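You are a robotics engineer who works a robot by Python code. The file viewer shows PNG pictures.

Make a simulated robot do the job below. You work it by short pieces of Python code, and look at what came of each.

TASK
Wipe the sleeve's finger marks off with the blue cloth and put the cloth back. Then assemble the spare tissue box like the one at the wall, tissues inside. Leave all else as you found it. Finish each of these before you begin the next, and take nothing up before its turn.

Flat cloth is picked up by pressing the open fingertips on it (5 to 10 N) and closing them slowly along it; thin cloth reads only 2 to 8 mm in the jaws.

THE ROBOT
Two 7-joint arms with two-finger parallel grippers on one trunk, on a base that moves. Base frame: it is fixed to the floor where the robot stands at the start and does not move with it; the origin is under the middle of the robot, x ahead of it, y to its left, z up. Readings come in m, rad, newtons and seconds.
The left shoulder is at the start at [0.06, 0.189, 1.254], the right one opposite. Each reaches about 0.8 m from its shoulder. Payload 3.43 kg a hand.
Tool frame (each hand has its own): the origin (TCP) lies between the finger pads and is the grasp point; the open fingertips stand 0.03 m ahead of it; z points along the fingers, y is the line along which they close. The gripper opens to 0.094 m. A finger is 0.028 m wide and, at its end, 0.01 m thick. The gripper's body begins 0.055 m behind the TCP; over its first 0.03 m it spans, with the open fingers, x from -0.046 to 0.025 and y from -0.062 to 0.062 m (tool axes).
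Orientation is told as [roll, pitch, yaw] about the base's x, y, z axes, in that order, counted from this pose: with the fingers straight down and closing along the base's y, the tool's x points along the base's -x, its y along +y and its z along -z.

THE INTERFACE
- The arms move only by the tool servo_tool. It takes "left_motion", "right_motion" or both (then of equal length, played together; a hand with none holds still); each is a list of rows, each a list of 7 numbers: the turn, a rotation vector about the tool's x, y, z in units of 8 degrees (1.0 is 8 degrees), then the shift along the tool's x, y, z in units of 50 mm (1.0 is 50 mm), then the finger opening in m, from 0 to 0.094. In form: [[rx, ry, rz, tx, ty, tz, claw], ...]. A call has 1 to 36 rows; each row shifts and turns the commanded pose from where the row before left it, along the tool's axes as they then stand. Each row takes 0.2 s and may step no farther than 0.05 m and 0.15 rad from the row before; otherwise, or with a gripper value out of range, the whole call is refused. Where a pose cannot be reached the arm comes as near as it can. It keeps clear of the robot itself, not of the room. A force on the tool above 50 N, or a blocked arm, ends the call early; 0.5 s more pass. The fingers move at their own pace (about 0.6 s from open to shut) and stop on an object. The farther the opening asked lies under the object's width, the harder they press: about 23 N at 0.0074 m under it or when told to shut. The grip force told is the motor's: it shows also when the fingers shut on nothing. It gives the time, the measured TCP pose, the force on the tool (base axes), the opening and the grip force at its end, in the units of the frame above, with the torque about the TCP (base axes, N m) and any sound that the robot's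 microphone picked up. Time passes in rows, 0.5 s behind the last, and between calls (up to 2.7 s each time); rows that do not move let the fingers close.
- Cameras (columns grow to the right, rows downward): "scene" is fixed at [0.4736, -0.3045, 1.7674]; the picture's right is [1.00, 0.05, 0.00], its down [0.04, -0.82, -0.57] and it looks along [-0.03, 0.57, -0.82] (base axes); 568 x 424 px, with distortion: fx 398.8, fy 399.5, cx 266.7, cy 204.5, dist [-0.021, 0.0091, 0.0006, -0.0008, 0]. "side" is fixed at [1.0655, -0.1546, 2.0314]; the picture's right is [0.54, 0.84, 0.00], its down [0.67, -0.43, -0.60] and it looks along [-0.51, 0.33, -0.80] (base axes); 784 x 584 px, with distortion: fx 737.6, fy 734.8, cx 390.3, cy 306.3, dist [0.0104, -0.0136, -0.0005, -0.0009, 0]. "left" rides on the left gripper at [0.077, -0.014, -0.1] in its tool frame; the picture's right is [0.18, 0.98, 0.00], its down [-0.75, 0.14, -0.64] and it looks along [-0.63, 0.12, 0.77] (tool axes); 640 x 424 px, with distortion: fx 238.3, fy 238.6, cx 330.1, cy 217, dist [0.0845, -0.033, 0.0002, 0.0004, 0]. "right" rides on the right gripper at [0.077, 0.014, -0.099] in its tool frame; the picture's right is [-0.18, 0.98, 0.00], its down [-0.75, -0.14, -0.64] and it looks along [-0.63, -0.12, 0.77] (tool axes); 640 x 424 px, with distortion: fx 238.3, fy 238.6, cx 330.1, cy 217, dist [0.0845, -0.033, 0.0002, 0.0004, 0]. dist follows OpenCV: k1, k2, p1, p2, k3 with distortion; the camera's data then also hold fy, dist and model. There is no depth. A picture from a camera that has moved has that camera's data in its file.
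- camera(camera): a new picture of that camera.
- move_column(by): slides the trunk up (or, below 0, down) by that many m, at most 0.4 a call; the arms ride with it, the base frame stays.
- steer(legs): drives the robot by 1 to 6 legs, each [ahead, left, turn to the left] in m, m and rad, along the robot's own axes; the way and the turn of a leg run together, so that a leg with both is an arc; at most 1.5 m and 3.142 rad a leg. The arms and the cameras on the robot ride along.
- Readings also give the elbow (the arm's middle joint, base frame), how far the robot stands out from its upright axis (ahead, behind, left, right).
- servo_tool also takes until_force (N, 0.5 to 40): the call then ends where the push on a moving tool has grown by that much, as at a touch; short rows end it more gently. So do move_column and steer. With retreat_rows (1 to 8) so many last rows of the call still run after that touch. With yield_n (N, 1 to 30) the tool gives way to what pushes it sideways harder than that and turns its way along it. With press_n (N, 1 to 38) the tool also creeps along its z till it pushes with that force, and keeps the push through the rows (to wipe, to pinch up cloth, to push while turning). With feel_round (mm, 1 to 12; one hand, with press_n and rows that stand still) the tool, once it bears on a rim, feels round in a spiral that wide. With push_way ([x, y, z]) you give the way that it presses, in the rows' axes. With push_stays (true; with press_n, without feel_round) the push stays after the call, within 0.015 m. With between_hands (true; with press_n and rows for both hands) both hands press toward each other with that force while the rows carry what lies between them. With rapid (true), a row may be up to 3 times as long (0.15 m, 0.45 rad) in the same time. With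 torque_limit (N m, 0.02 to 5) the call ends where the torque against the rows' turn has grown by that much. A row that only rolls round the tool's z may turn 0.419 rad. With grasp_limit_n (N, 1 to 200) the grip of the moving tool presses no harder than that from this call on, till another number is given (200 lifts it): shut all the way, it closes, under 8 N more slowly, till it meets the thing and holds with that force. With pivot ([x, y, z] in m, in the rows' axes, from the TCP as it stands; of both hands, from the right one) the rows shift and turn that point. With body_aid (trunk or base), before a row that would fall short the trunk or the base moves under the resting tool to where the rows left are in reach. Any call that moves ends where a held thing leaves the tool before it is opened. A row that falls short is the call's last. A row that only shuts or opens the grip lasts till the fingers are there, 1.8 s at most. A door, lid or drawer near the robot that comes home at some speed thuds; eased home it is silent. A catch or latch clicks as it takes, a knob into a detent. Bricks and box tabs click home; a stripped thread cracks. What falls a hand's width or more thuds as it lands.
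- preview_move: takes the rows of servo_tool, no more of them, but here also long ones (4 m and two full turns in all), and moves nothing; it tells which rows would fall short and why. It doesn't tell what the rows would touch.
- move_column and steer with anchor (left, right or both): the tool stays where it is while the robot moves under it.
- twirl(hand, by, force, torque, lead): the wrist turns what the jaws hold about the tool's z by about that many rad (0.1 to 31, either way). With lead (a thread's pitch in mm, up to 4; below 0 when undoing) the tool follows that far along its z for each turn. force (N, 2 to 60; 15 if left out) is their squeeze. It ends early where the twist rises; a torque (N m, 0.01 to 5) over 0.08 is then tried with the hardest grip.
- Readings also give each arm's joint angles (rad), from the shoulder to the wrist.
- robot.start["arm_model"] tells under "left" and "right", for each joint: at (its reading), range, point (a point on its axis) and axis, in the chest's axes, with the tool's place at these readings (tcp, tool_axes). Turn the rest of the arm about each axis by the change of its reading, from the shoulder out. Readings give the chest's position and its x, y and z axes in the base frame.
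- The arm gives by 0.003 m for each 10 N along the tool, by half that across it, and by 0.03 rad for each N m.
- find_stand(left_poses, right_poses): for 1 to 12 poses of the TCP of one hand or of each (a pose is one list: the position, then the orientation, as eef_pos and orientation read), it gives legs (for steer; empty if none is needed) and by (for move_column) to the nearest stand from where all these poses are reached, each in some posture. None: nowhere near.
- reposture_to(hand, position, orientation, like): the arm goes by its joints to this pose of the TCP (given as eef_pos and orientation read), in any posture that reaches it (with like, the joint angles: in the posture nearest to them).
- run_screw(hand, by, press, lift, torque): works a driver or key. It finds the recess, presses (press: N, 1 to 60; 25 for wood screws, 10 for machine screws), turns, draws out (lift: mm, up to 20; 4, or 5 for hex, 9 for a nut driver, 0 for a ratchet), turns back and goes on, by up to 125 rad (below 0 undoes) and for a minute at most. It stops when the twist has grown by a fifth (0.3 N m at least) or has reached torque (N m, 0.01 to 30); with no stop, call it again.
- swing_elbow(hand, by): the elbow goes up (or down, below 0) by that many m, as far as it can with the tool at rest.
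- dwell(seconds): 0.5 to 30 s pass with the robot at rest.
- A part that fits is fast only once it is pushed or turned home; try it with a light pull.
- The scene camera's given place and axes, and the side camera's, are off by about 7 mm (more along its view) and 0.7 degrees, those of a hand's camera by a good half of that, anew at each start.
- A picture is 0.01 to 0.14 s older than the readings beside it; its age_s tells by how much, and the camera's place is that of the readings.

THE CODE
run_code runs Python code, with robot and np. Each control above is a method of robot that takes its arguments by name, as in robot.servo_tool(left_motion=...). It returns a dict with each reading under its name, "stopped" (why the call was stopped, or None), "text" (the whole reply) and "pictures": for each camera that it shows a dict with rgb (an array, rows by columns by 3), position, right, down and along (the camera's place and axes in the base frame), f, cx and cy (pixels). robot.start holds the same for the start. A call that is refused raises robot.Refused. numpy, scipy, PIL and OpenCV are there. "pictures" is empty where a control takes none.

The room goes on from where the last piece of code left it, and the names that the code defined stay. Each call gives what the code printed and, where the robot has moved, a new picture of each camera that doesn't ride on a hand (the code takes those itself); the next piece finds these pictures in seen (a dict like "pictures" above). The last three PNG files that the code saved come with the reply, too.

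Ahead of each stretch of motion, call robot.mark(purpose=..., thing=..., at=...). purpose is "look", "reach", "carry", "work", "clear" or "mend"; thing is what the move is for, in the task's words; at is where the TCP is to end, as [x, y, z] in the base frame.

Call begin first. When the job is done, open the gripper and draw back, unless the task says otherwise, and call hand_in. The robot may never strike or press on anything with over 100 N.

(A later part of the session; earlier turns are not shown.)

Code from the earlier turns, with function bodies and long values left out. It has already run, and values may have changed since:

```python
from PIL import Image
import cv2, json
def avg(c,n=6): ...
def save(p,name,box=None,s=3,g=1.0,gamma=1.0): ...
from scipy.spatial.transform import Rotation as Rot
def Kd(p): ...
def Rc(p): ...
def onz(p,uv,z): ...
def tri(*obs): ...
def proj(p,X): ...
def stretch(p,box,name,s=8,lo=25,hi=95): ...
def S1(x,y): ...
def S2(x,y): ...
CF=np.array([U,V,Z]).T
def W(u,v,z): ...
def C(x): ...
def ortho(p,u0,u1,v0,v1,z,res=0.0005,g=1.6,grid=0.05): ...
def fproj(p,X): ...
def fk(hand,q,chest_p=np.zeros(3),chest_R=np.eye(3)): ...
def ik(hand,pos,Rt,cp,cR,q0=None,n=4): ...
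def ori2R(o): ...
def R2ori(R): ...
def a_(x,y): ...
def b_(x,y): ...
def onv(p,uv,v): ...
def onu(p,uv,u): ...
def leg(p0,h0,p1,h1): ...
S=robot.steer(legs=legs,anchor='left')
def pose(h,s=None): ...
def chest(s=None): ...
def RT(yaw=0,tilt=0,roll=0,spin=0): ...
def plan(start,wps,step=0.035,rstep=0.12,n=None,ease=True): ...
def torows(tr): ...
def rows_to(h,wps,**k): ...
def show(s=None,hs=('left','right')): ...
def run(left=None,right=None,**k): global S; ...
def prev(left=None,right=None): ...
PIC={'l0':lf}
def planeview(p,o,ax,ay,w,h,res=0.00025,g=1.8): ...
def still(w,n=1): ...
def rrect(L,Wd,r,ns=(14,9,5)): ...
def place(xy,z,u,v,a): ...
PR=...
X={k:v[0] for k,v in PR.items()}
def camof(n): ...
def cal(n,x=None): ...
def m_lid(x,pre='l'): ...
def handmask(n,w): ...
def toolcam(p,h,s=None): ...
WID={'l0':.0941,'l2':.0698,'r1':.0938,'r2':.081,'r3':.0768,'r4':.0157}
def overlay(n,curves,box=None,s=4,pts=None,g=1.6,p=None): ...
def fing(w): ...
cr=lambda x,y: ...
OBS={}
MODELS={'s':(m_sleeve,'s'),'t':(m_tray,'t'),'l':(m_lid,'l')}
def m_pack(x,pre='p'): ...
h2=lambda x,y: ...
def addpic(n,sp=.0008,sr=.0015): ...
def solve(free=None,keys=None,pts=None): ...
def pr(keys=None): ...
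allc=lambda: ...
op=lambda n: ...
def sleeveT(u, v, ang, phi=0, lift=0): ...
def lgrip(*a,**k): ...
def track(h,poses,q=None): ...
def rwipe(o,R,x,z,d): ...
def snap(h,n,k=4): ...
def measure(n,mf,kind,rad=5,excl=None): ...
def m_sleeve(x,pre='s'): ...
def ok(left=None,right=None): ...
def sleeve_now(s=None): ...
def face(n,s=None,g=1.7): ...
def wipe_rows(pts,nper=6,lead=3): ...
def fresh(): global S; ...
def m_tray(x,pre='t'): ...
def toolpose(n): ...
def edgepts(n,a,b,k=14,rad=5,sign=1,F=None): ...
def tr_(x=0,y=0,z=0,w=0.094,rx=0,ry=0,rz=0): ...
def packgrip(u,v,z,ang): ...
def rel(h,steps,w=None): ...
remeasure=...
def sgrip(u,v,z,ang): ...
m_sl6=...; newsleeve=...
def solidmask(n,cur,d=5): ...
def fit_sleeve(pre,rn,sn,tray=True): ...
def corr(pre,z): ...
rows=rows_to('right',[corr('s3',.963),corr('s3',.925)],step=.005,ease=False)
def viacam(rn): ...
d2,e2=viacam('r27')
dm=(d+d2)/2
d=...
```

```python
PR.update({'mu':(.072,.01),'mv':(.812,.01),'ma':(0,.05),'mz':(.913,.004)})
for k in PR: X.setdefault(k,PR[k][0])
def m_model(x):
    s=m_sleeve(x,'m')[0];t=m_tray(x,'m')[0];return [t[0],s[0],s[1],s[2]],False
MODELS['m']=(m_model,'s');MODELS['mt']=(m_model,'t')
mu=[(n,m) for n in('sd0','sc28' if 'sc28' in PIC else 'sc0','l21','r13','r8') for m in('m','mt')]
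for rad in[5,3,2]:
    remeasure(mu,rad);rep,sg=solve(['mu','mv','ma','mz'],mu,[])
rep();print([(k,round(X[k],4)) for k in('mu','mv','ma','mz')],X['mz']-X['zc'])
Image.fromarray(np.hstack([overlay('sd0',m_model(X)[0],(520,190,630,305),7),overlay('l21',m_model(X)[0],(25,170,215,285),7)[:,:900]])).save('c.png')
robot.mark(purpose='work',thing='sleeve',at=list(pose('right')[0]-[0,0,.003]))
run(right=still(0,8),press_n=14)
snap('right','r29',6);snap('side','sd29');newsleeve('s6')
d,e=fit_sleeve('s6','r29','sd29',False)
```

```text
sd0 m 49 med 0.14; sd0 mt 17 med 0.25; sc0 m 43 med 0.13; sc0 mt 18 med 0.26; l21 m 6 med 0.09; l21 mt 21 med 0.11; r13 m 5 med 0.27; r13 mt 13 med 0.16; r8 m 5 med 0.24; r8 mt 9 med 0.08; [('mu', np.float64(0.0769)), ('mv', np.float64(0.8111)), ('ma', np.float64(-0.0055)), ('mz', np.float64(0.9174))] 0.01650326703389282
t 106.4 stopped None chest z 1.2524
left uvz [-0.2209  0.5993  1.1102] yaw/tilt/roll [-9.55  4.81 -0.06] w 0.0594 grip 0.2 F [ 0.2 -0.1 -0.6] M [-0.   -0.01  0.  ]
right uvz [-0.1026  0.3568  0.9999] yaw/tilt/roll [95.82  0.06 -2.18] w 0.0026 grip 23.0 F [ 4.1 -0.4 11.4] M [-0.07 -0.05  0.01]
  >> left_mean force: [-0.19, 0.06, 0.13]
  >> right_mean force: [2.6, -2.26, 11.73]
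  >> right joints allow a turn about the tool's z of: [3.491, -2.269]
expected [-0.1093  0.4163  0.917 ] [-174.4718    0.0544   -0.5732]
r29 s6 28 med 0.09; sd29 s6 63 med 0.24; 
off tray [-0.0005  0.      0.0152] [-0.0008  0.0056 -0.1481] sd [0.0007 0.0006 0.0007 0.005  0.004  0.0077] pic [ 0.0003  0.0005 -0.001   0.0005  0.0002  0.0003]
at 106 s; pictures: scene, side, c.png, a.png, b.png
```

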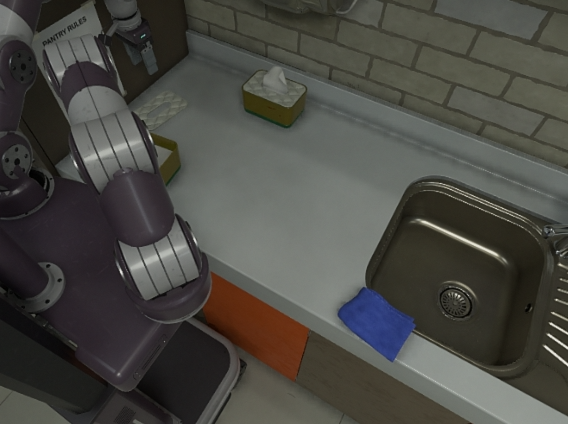

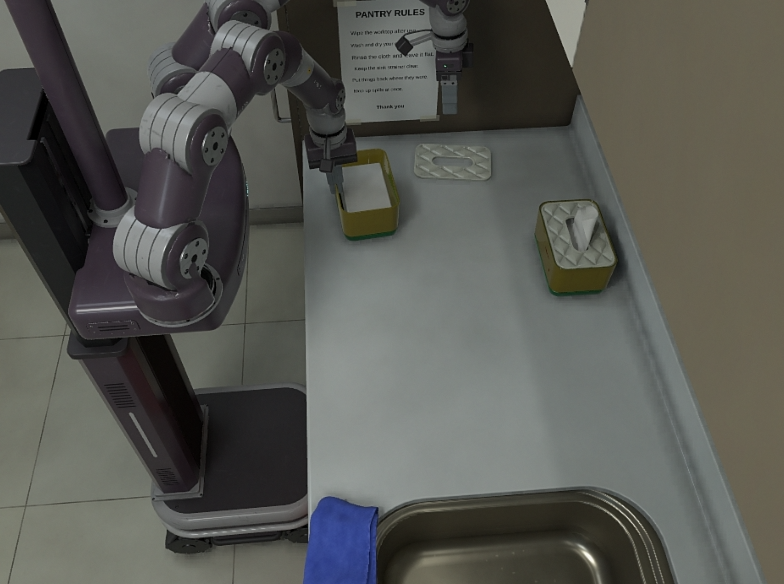

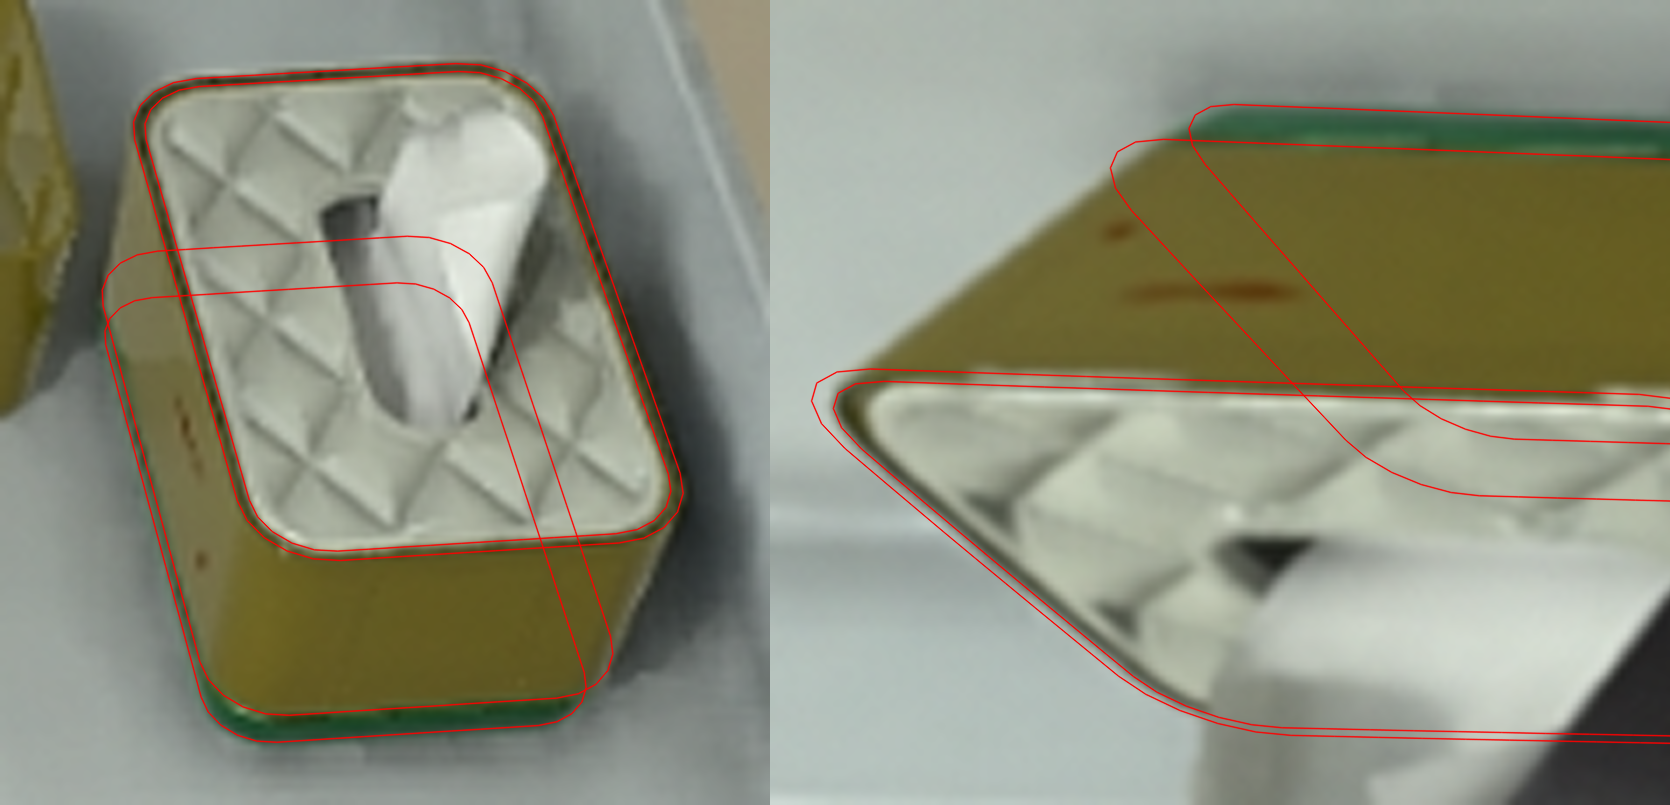

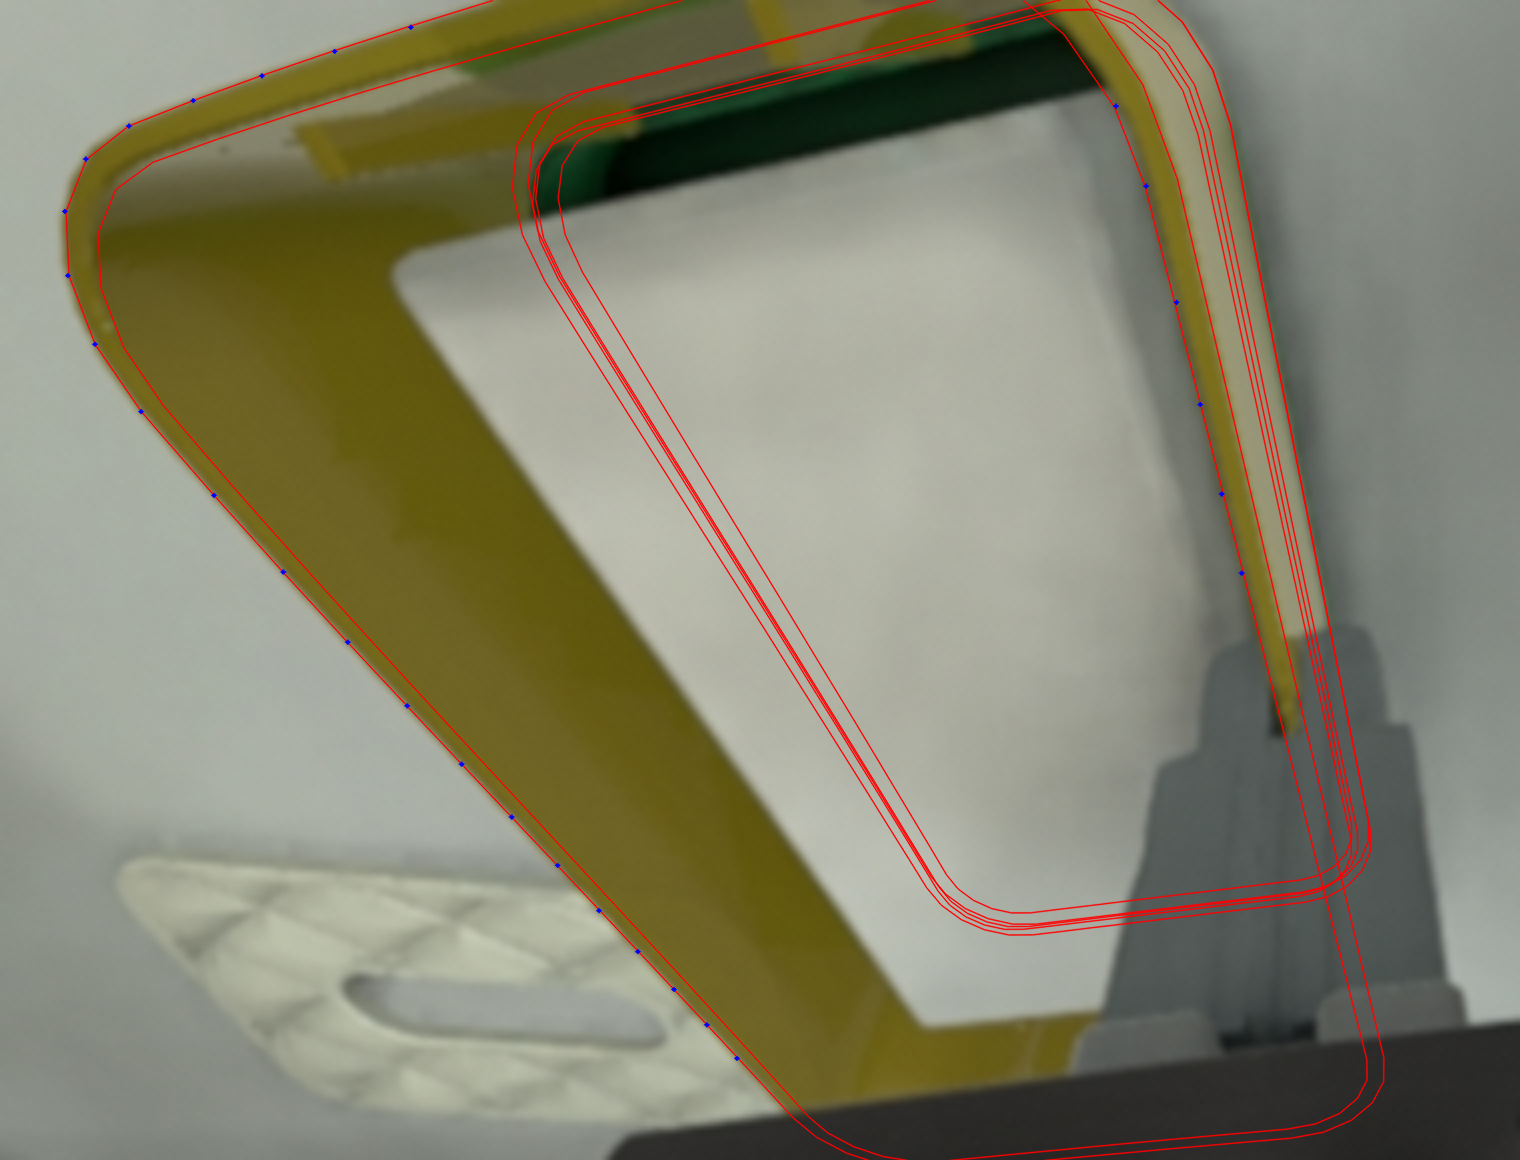

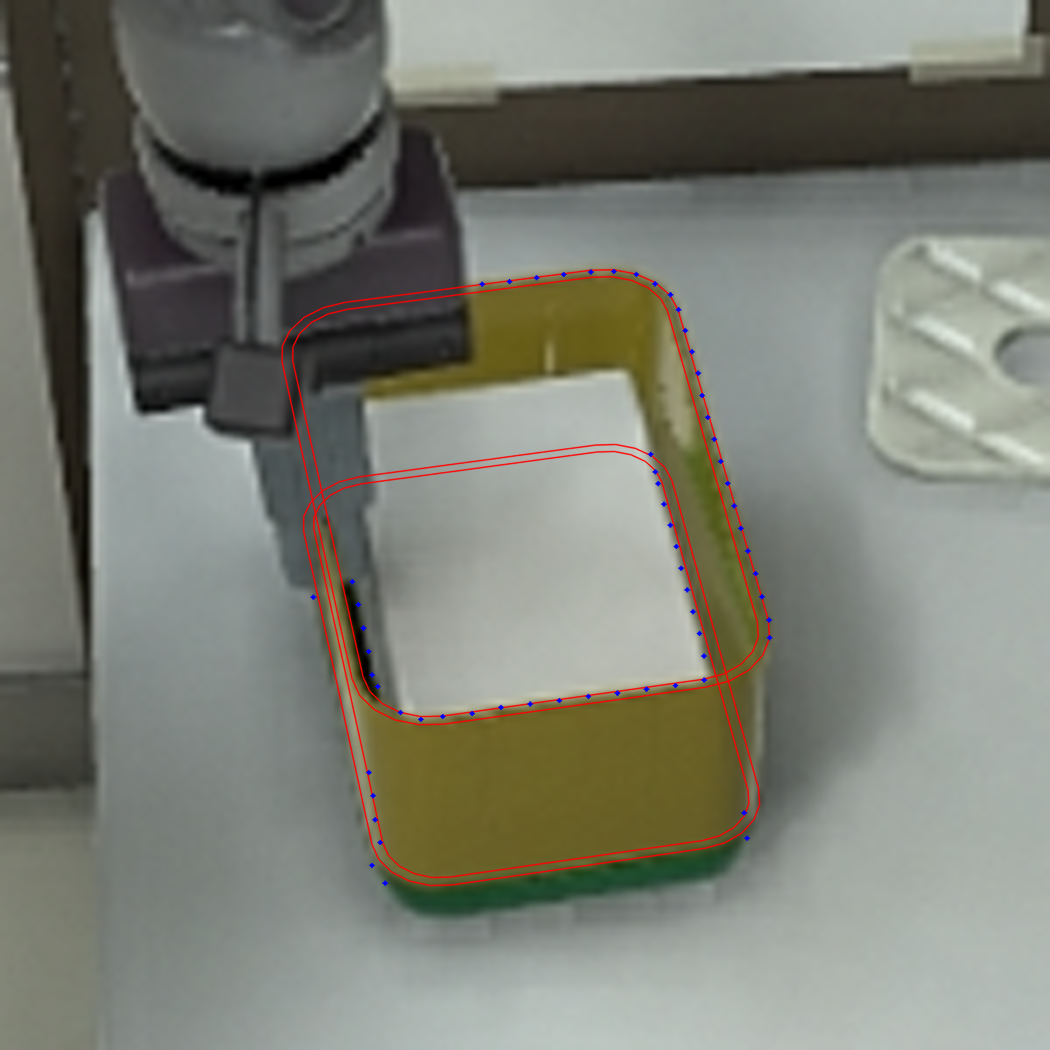

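```python
z0=pose('right')[0][2]
run(right=rel('right',[(0,0,.003),(0,0,.003),(0,0,.002)])+still(0,3))
snap('right','r30');snap('side','sd30')
Image.fromarray(np.hstack([overlay(n,[],(320,135,420,255),7) for n in('sd29','sd30')])).save('a.png')
Image.fromarray(np.vstack([overlay(n,[],(60,0,360,110),5,g=2) for n in('r29','r30')])).save('b.png')
```

```text
t 107.7 stopped None chest z 1.2536
left uvz [-0.2216  0.5998  1.11  ] yaw/tilt/roll [-9.55  4.81 -0.17] w 0.0594 grip 0.1 F [-0.8 -0.1 -0.9] M [-0.01  0.02 -0.01]
right uvz [-0.1016  0.3547  1.0013] yaw/tilt/roll [95.94  0.11 -2.01] w 0.0026 grip 22.5 F [ 0.3 -1.1 -2.1] M [-0.14 -0.02  0.03]
  >> left_mean force: [-0.29, -0.19, -0.19]
  >> right_mean force: [-0.15, -0.1, -2.18]
  >> right joints allow a turn about the tool's z of: [3.491, -2.269]
at 108 s; pictures: scene, side, a.png, b.png
```

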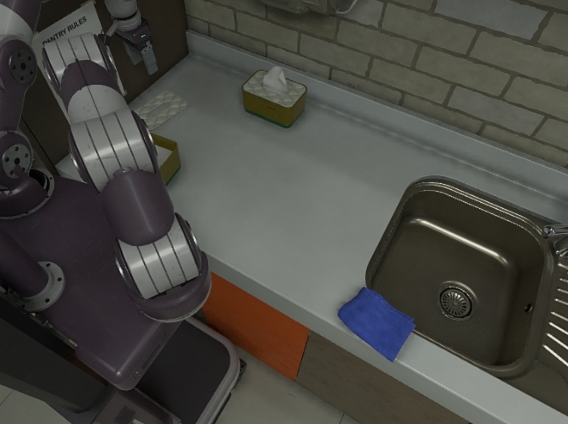

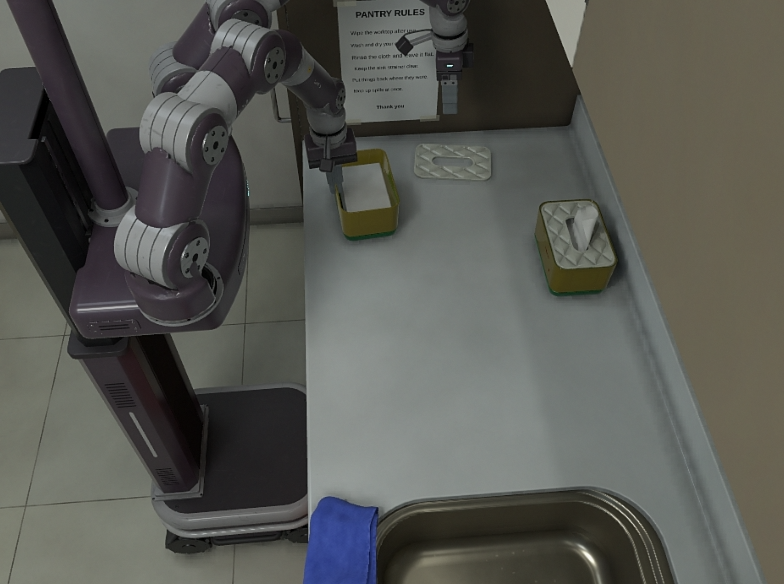

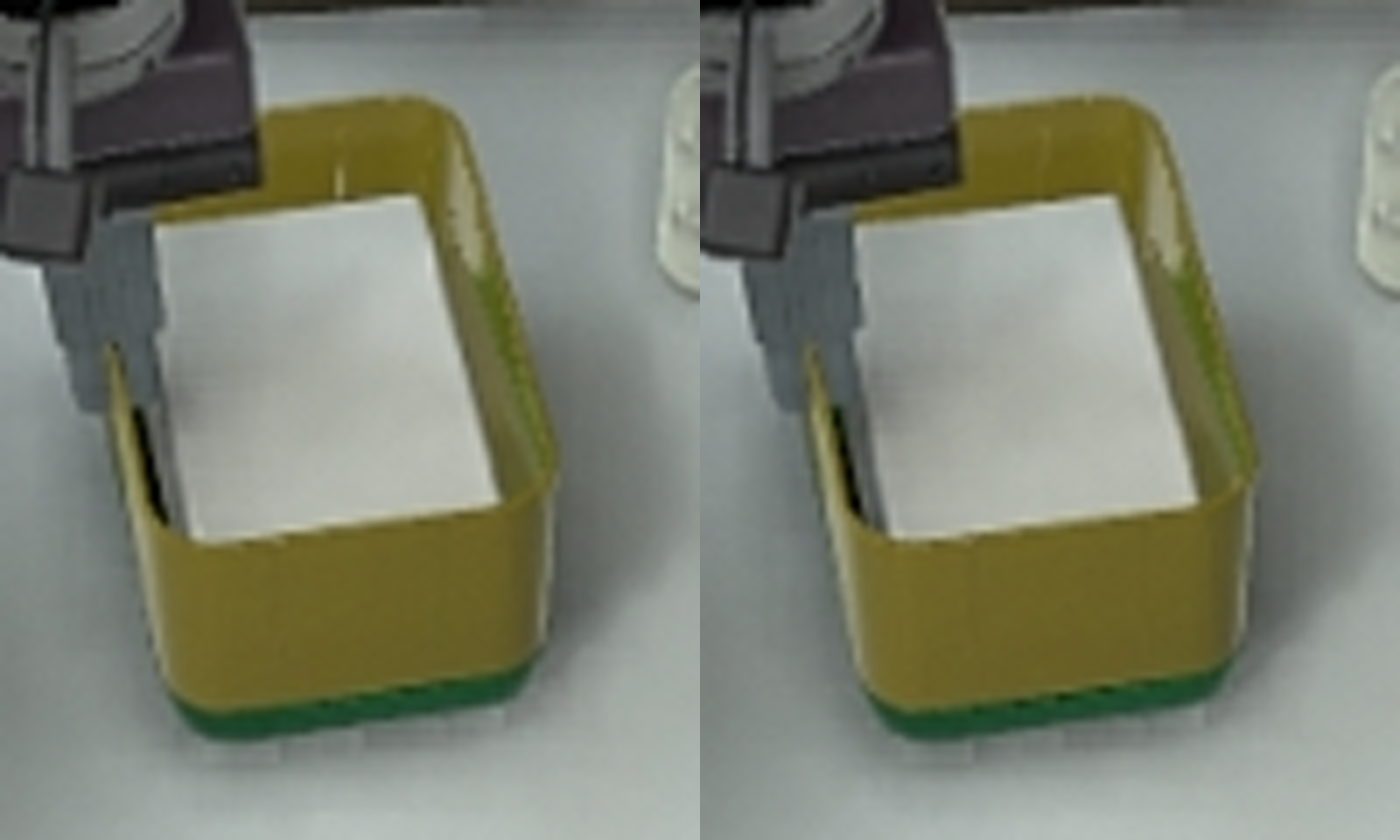

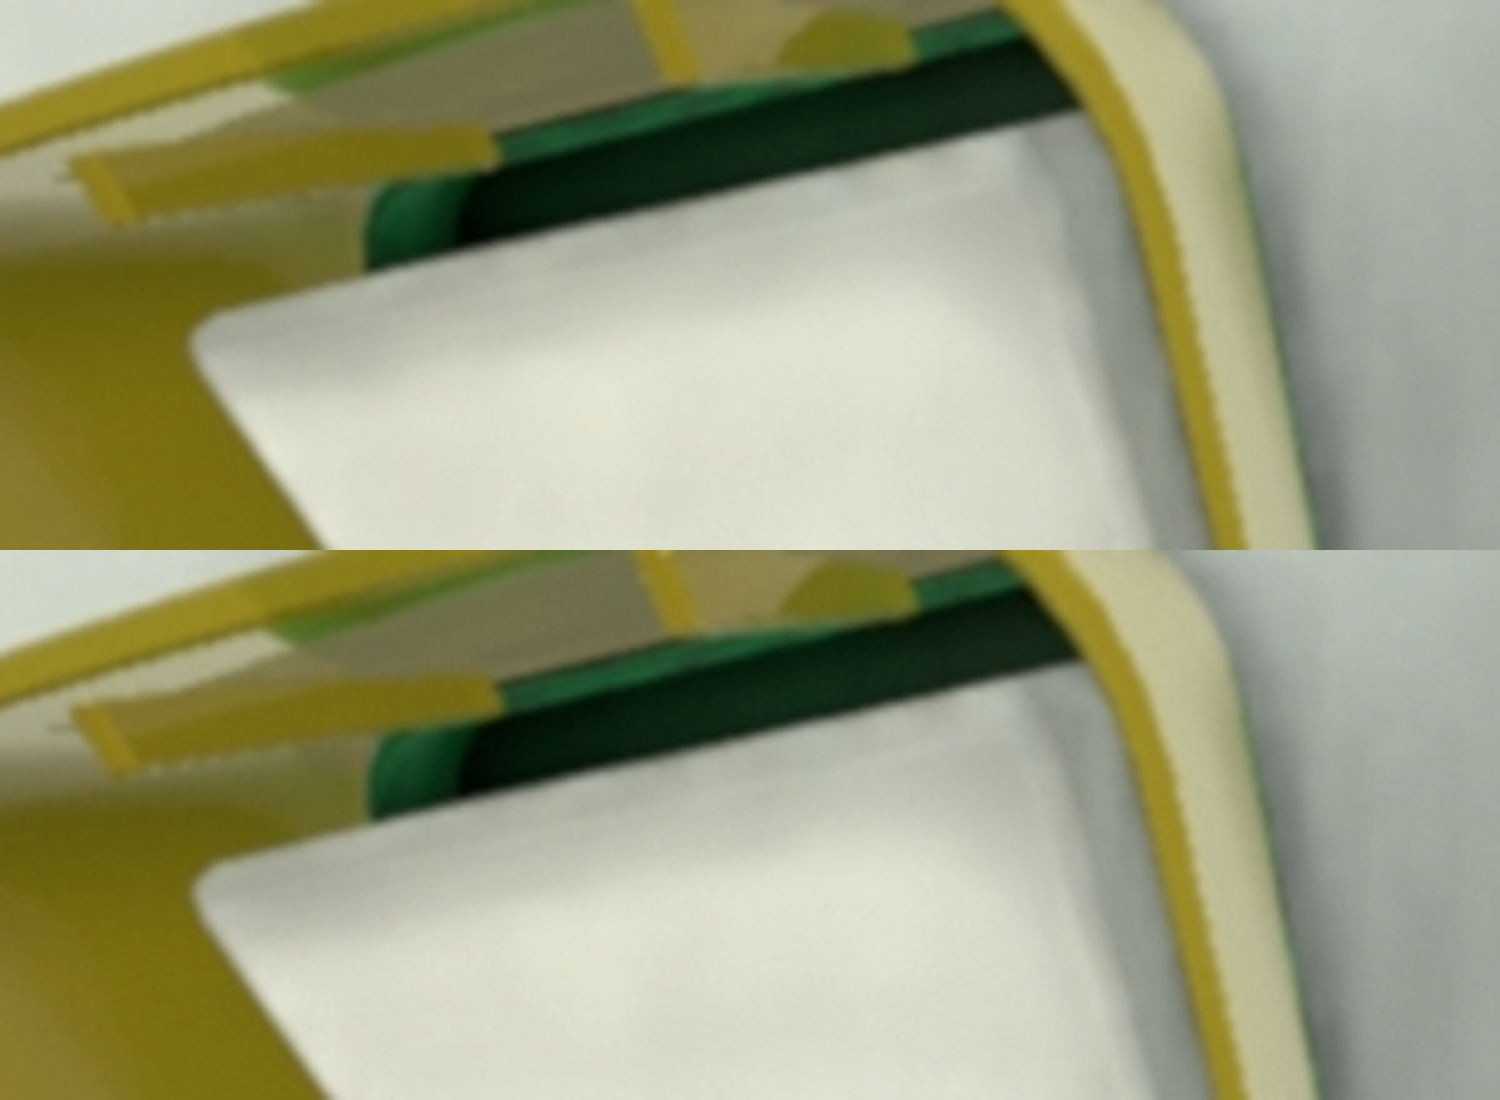

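```python
f5=lambda x,y:(330+x/5-.5,y/5-.5);f2=lambda x,y:(20+x/4.5-.5,y/4.5-.5)
for a,b in[((503,125),(178,368)),((972,235),(352,207))]:
    x,e=tri((cal('l5'),f5(*a)),(cal('l2'),f2(*b)));print('rib top below rim',X['zc']+X['sh']-x[2],C(x),e)
p,R=pose('right')
robot.mark(purpose='clear',thing='sleeve',at=list(W(.28,.40,1.05)))
run(right=rel('right',[(0,0,-.0015),(0,0,-.0007),(0,0,0),(0,0,0,.014),(0,0,0,.024)]))
p,R=pose('right')
la=np.degrees(X['la']);Rlid=CF@Rot.from_euler('z',X['la']).as_matrix();olid=W(X['lu'],X['lv'],X['zc'])
pl_=olid+Rlid@[0,-.0357,.03];Rl_=RT(la-90)
rr=rows_to('right',[(p+[0,0,.045],R,.024),(W(.0,.37,1.075),RT(88,5),.04),(W(.28,.40,1.05),RT(60,15),.06)],step=.035)
rl=still(.06,4)+rows_to('left',[(pl_+[0,0,.03],Rl_,.06)],n=len(rr)-4)
if ok(rl,rr):
    robot.mark(purpose='reach',thing='lid of the spare tissue box',at=list(pl_))
    run(rl+still(.06),rr+still(.06));print(C(pl_))
    snap('left','l31',8);snap('right','r31');snap('side','sd31');snap('scene','sc31')
    Image.fromarray(overlay('l31',m_lid(X)[0],None,2)).save('a.png');save(PIC['l31'],'b.png',(260,0,560,260),5,1.5);save(PIC['r31'],'c.png',None,2,1.5)
```

```text
rib top below rim 0.005069960294052378 [-0.0011  0.5659  0.9647] [0.0001, 0.0001]
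rib top below rim 0.005415789567028484 [-0.0503  0.5669  0.9644] [0.0002, 0.0002]
t 109.2 stopped None chest z 1.2537
left uvz [-0.2215  0.5998  1.1099] yaw/tilt/roll [-9.55  4.81 -0.17] w 0.0594 grip 0.1 F [ 0.1  0.3 -0.4] M [ 0.05 -0.01 -0.01]
right uvz [-0.102   0.3545  1.0005] yaw/tilt/roll [95.71  0.17 -2.12] w 0.0241 grip 0.1 F [ 0.2 -0.4 -0.3] M [-0.01  0.02  0.01]
  >> left_mean force: [-0.04, 0.02, 0.13]
  >> right_mean force: [0.06, -0.2, -0.09]
  >> right joints allow a turn about the tool's z of: [3.491, -2.269]
every row is in reach
t 113.9 stopped None chest z 1.2527
left uvz [-0.2012  0.6155  0.9615] yaw/tilt/roll [-9.66  0.29  0.17] w 0.0594 grip 0.1 F [-0.3 -0.4  0. ] M [0.02 0.   0.03]
right uvz [0.2802 0.4022 1.0483] yaw/tilt/roll [60.53 14.84 -0.23] w 0.0594 grip 0.1 F [-0.8  0.7  0.2] M [-0.01  0.02 -0.02]
  >> left joints allow a turn about the tool's z of: [2.618, -3.316]
  >> right joints allow a turn about the tool's z of: [5.585, -1.222]
[-0.2012  0.6148  0.9309]
at 114 s; pictures: scene, side, a.png, b.png, c.png
```

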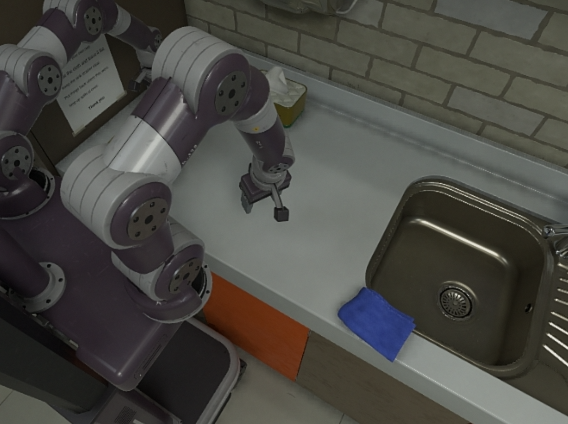

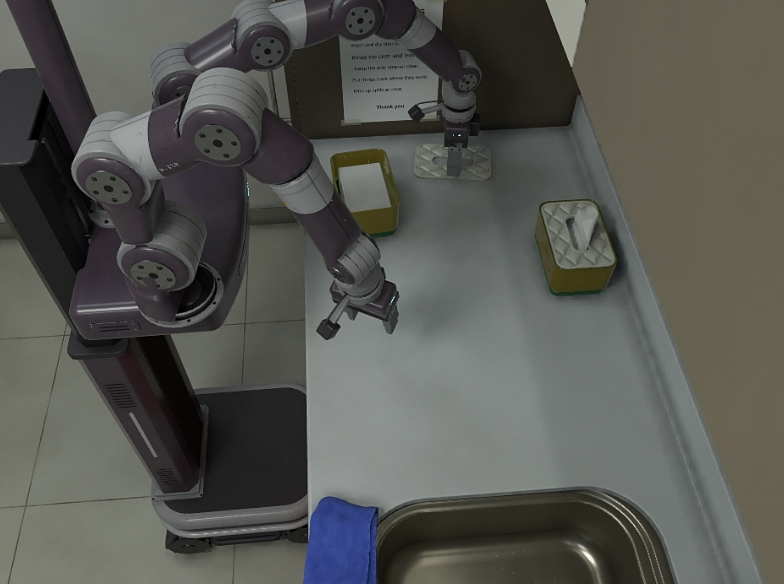

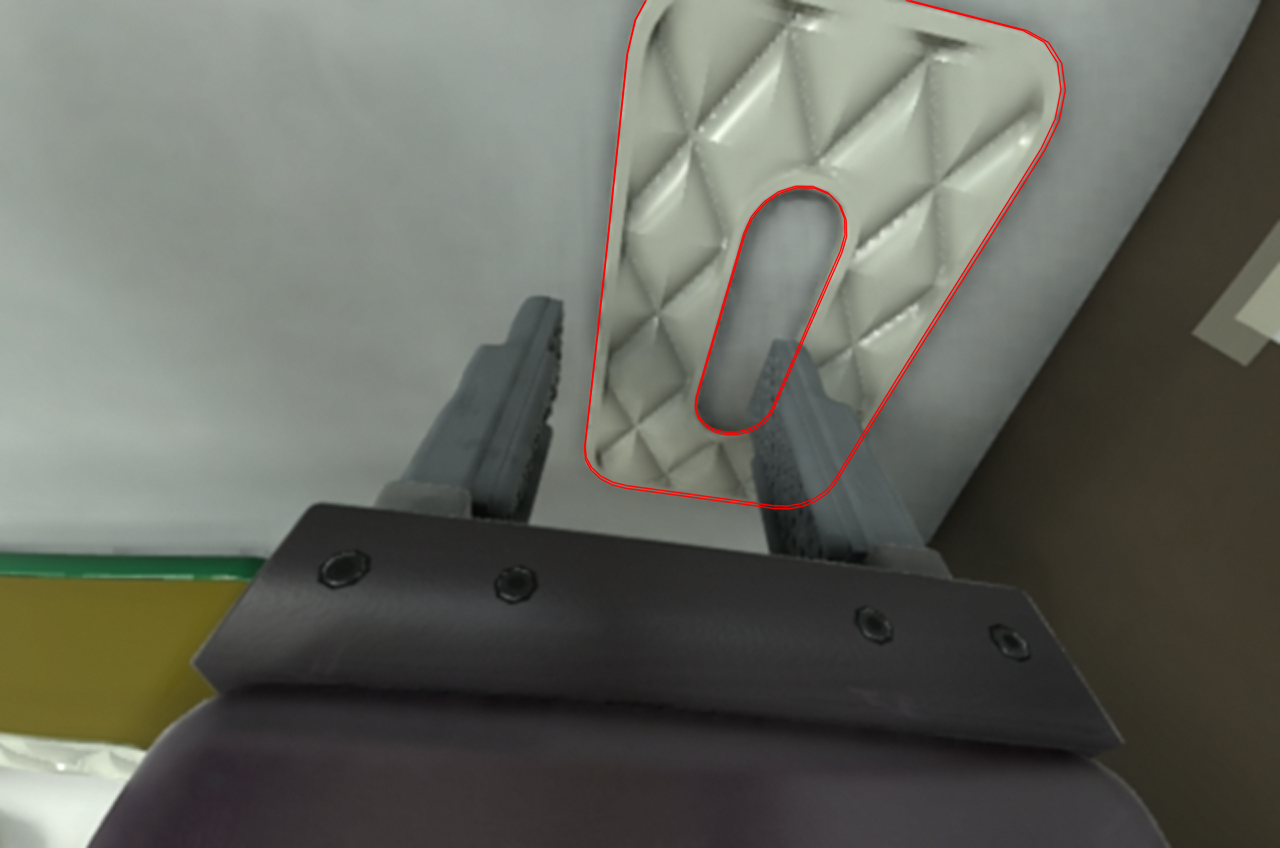

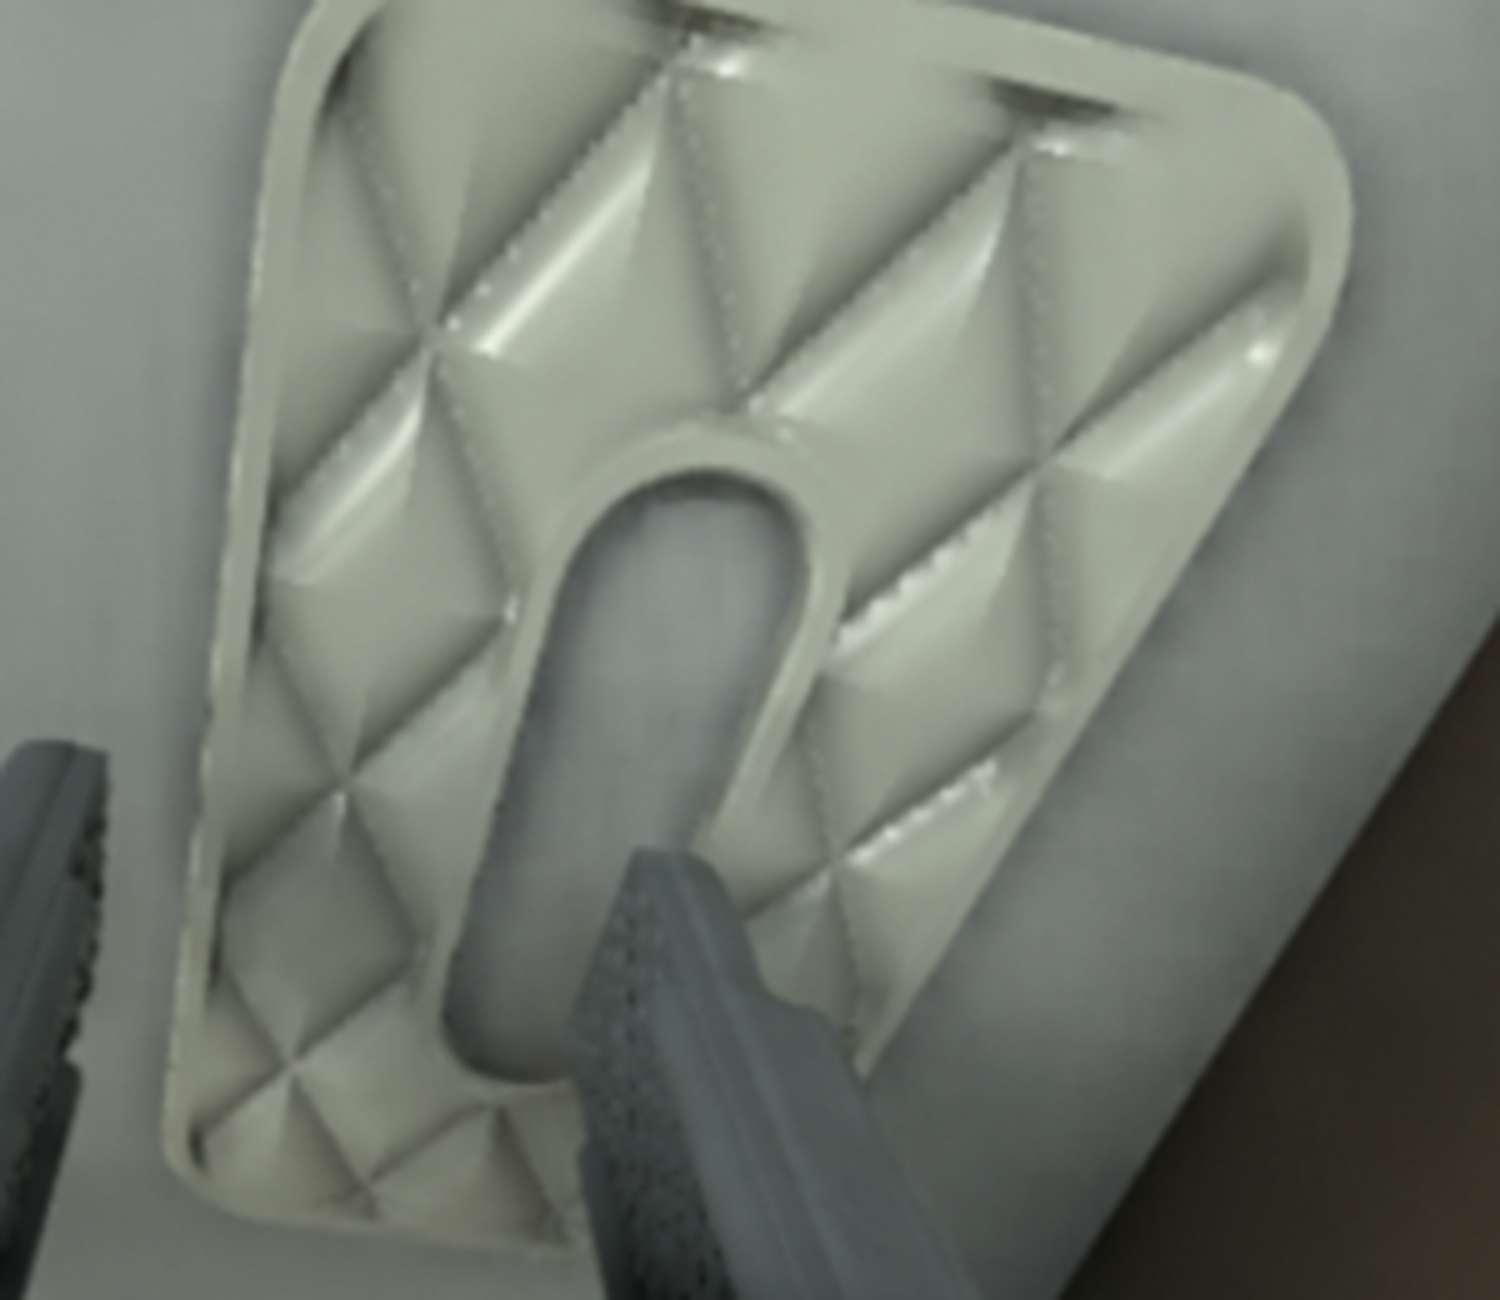

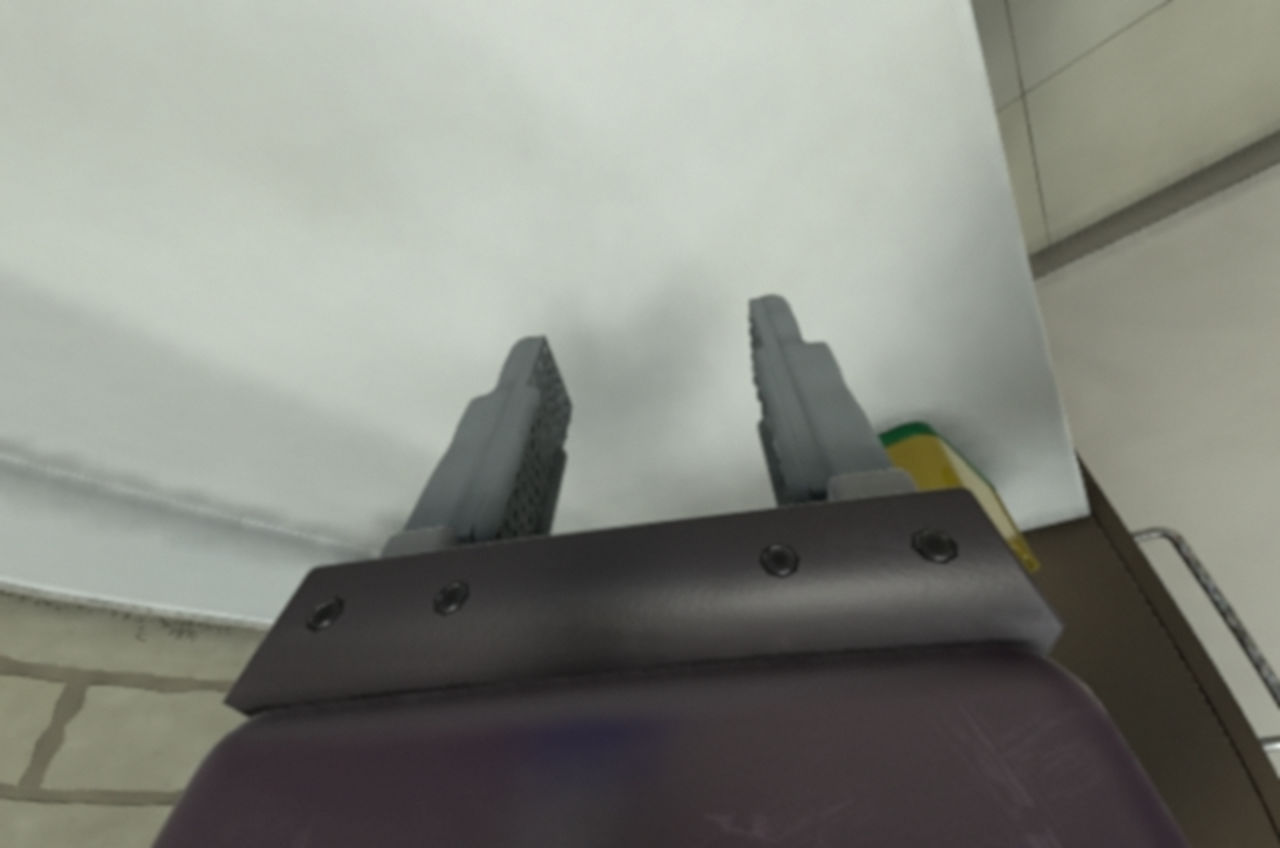

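```python
run(left=rel('left',[(0,0,-.005,.056)]*4+[(0,0,-.003)]+[(0,0,-.0015)]*9),until_force=3.5)
snap('left','l32');Image.fromarray(overlay('l32',m_lid(X)[0],(220,0,600,280),4)).save('a.png')
```

```text
t 116.8 stopped stopped in row 12 (left hand): the force on the tool changed by as much as was asked; the commanded pose now lies on the row's line, as far along as the tool got chest z 1.2526
left uvz [-0.2012  0.6145  0.9292] yaw/tilt/roll [-9.66  0.23  0.06] w 0.0559 grip 0.0 F [-0.7 -0.5  0.3] M [-0.01 -0.02 -0.03]
right uvz [0.2803 0.4021 1.0484] yaw/tilt/roll [60.53 14.84 -0.23] w 0.0594 grip 0.2 F [ 0.1 -0.   0.2] M [0.   0.01 0.01]
  >> left joints allow a turn about the tool's z of: [2.618, -3.316]
  >> stopped in row 12 (left hand): the force on the tool changed by as much as was asked; the commanded pose now lies on the row's line, as far along as the tool got
at 117 s; pictures: scene, side, a.png
```

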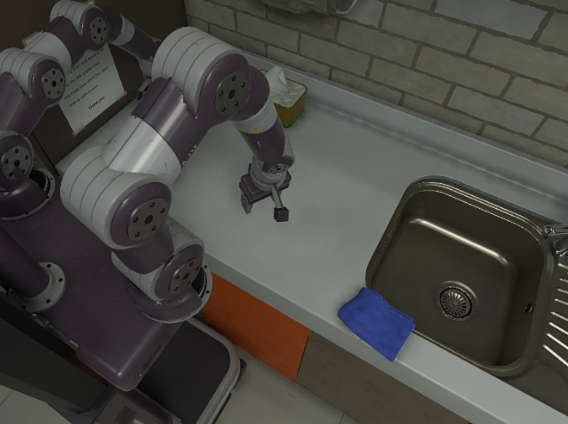

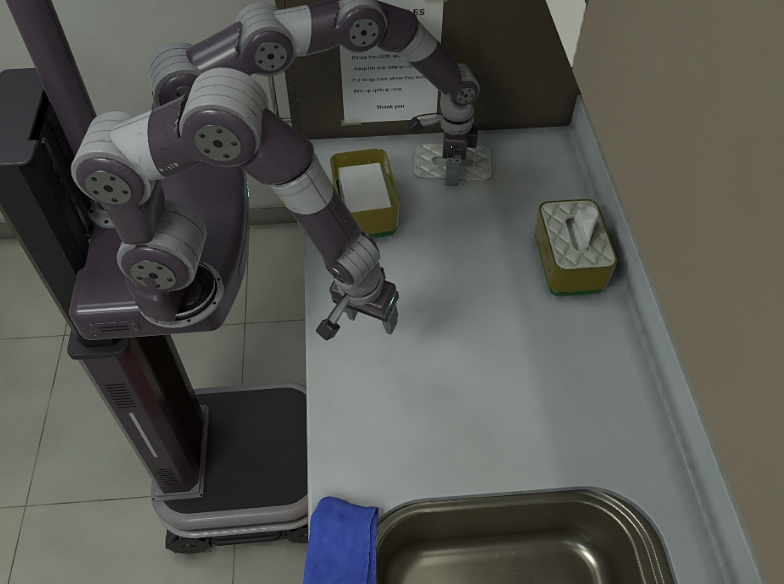

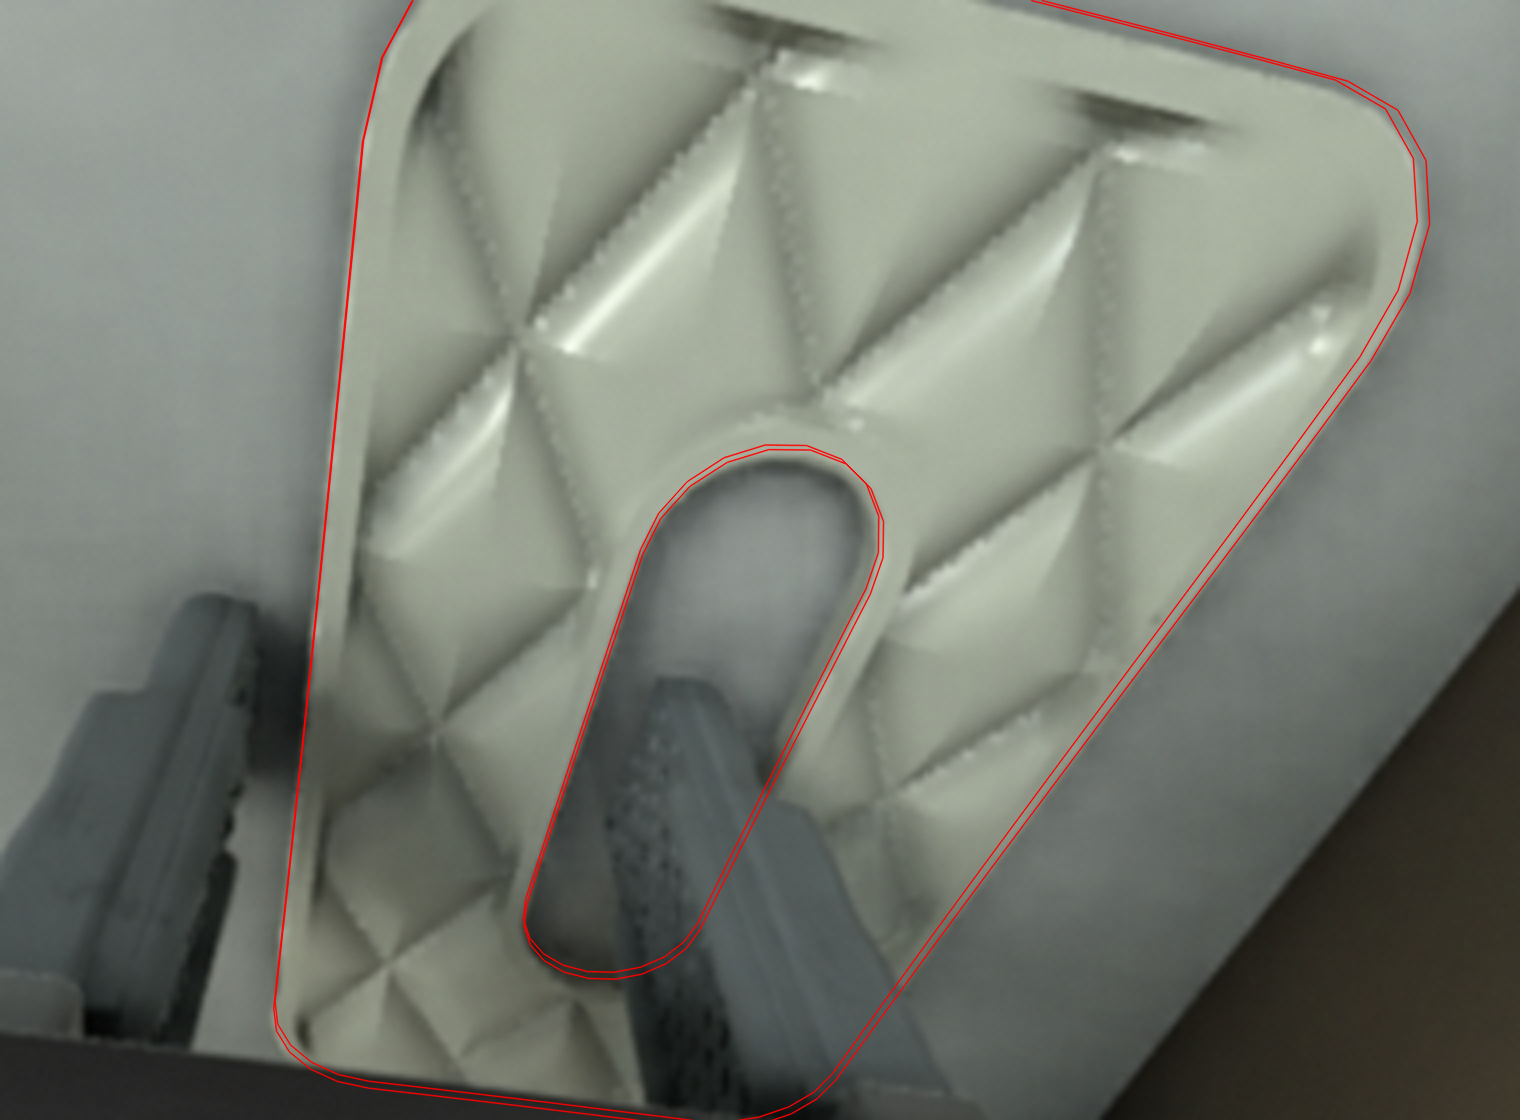

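```python
run(left=[still(w)[0] for w in(.051,.046,.042,.037,.031)])
snap('left','l33');S33=S
if .037<S['left_width']<.044:
    robot.mark(purpose='carry',thing='lid of the spare tissue box',at=list(W(-.11,.45,1.016)))
    run(left=rel('left',[(0,0,.003),(0,0,.008),(0,0,.014),(0,0,.018),(0,0,.012)]))
snap('left','l34')
Image.fromarray(np.hstack([overlay(n,[],(240,0,600,280),2.5) for n in('l33','l34')])).save('a.png')
```

```text
t 118.7 stopped None chest z 1.2527
left uvz [-0.2013  0.6146  0.9291] yaw/tilt/roll [-8.97 -0.17  0.06] w 0.0399 grip 21.8 F [-0.3  0.4 -0.6] M [-0.01  0.02  0.  ]
right uvz [0.2803 0.4021 1.0484] yaw/tilt/roll [60.53 14.84 -0.23] w 0.0594 grip 0.1 F [ 1.3 -0.5  0. ] M [-0.03 -0.01 -0.02]
  >> left_mean force: [-0.07, -0.03, 0.5]
  >> right_mean force: [-0.19, -0.04, 0.01]
  >> left joints allow a turn about the tool's z of: [2.618, -3.316]
t 120.0 stopped None chest z 1.2527
left uvz [-0.2013  0.6151  0.9852] yaw/tilt/roll [-8.97 -0.17 -0.06] w 0.0399 grip 21.5 F [-0.6  0.3 -0.2] M [-0.04 -0.02 -0.02]
right uvz [0.2803 0.402  1.0484] yaw/tilt/roll [60.53 14.84 -0.23] w 0.0594 grip 0.0 F [-0.8 -0.2 -0.5] M [ 0.01 -0.03  0.01]
  >> left joints allow a turn about the tool's z of: [2.618, -3.316]
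at 120 s; pictures: scene, side, a.png
```

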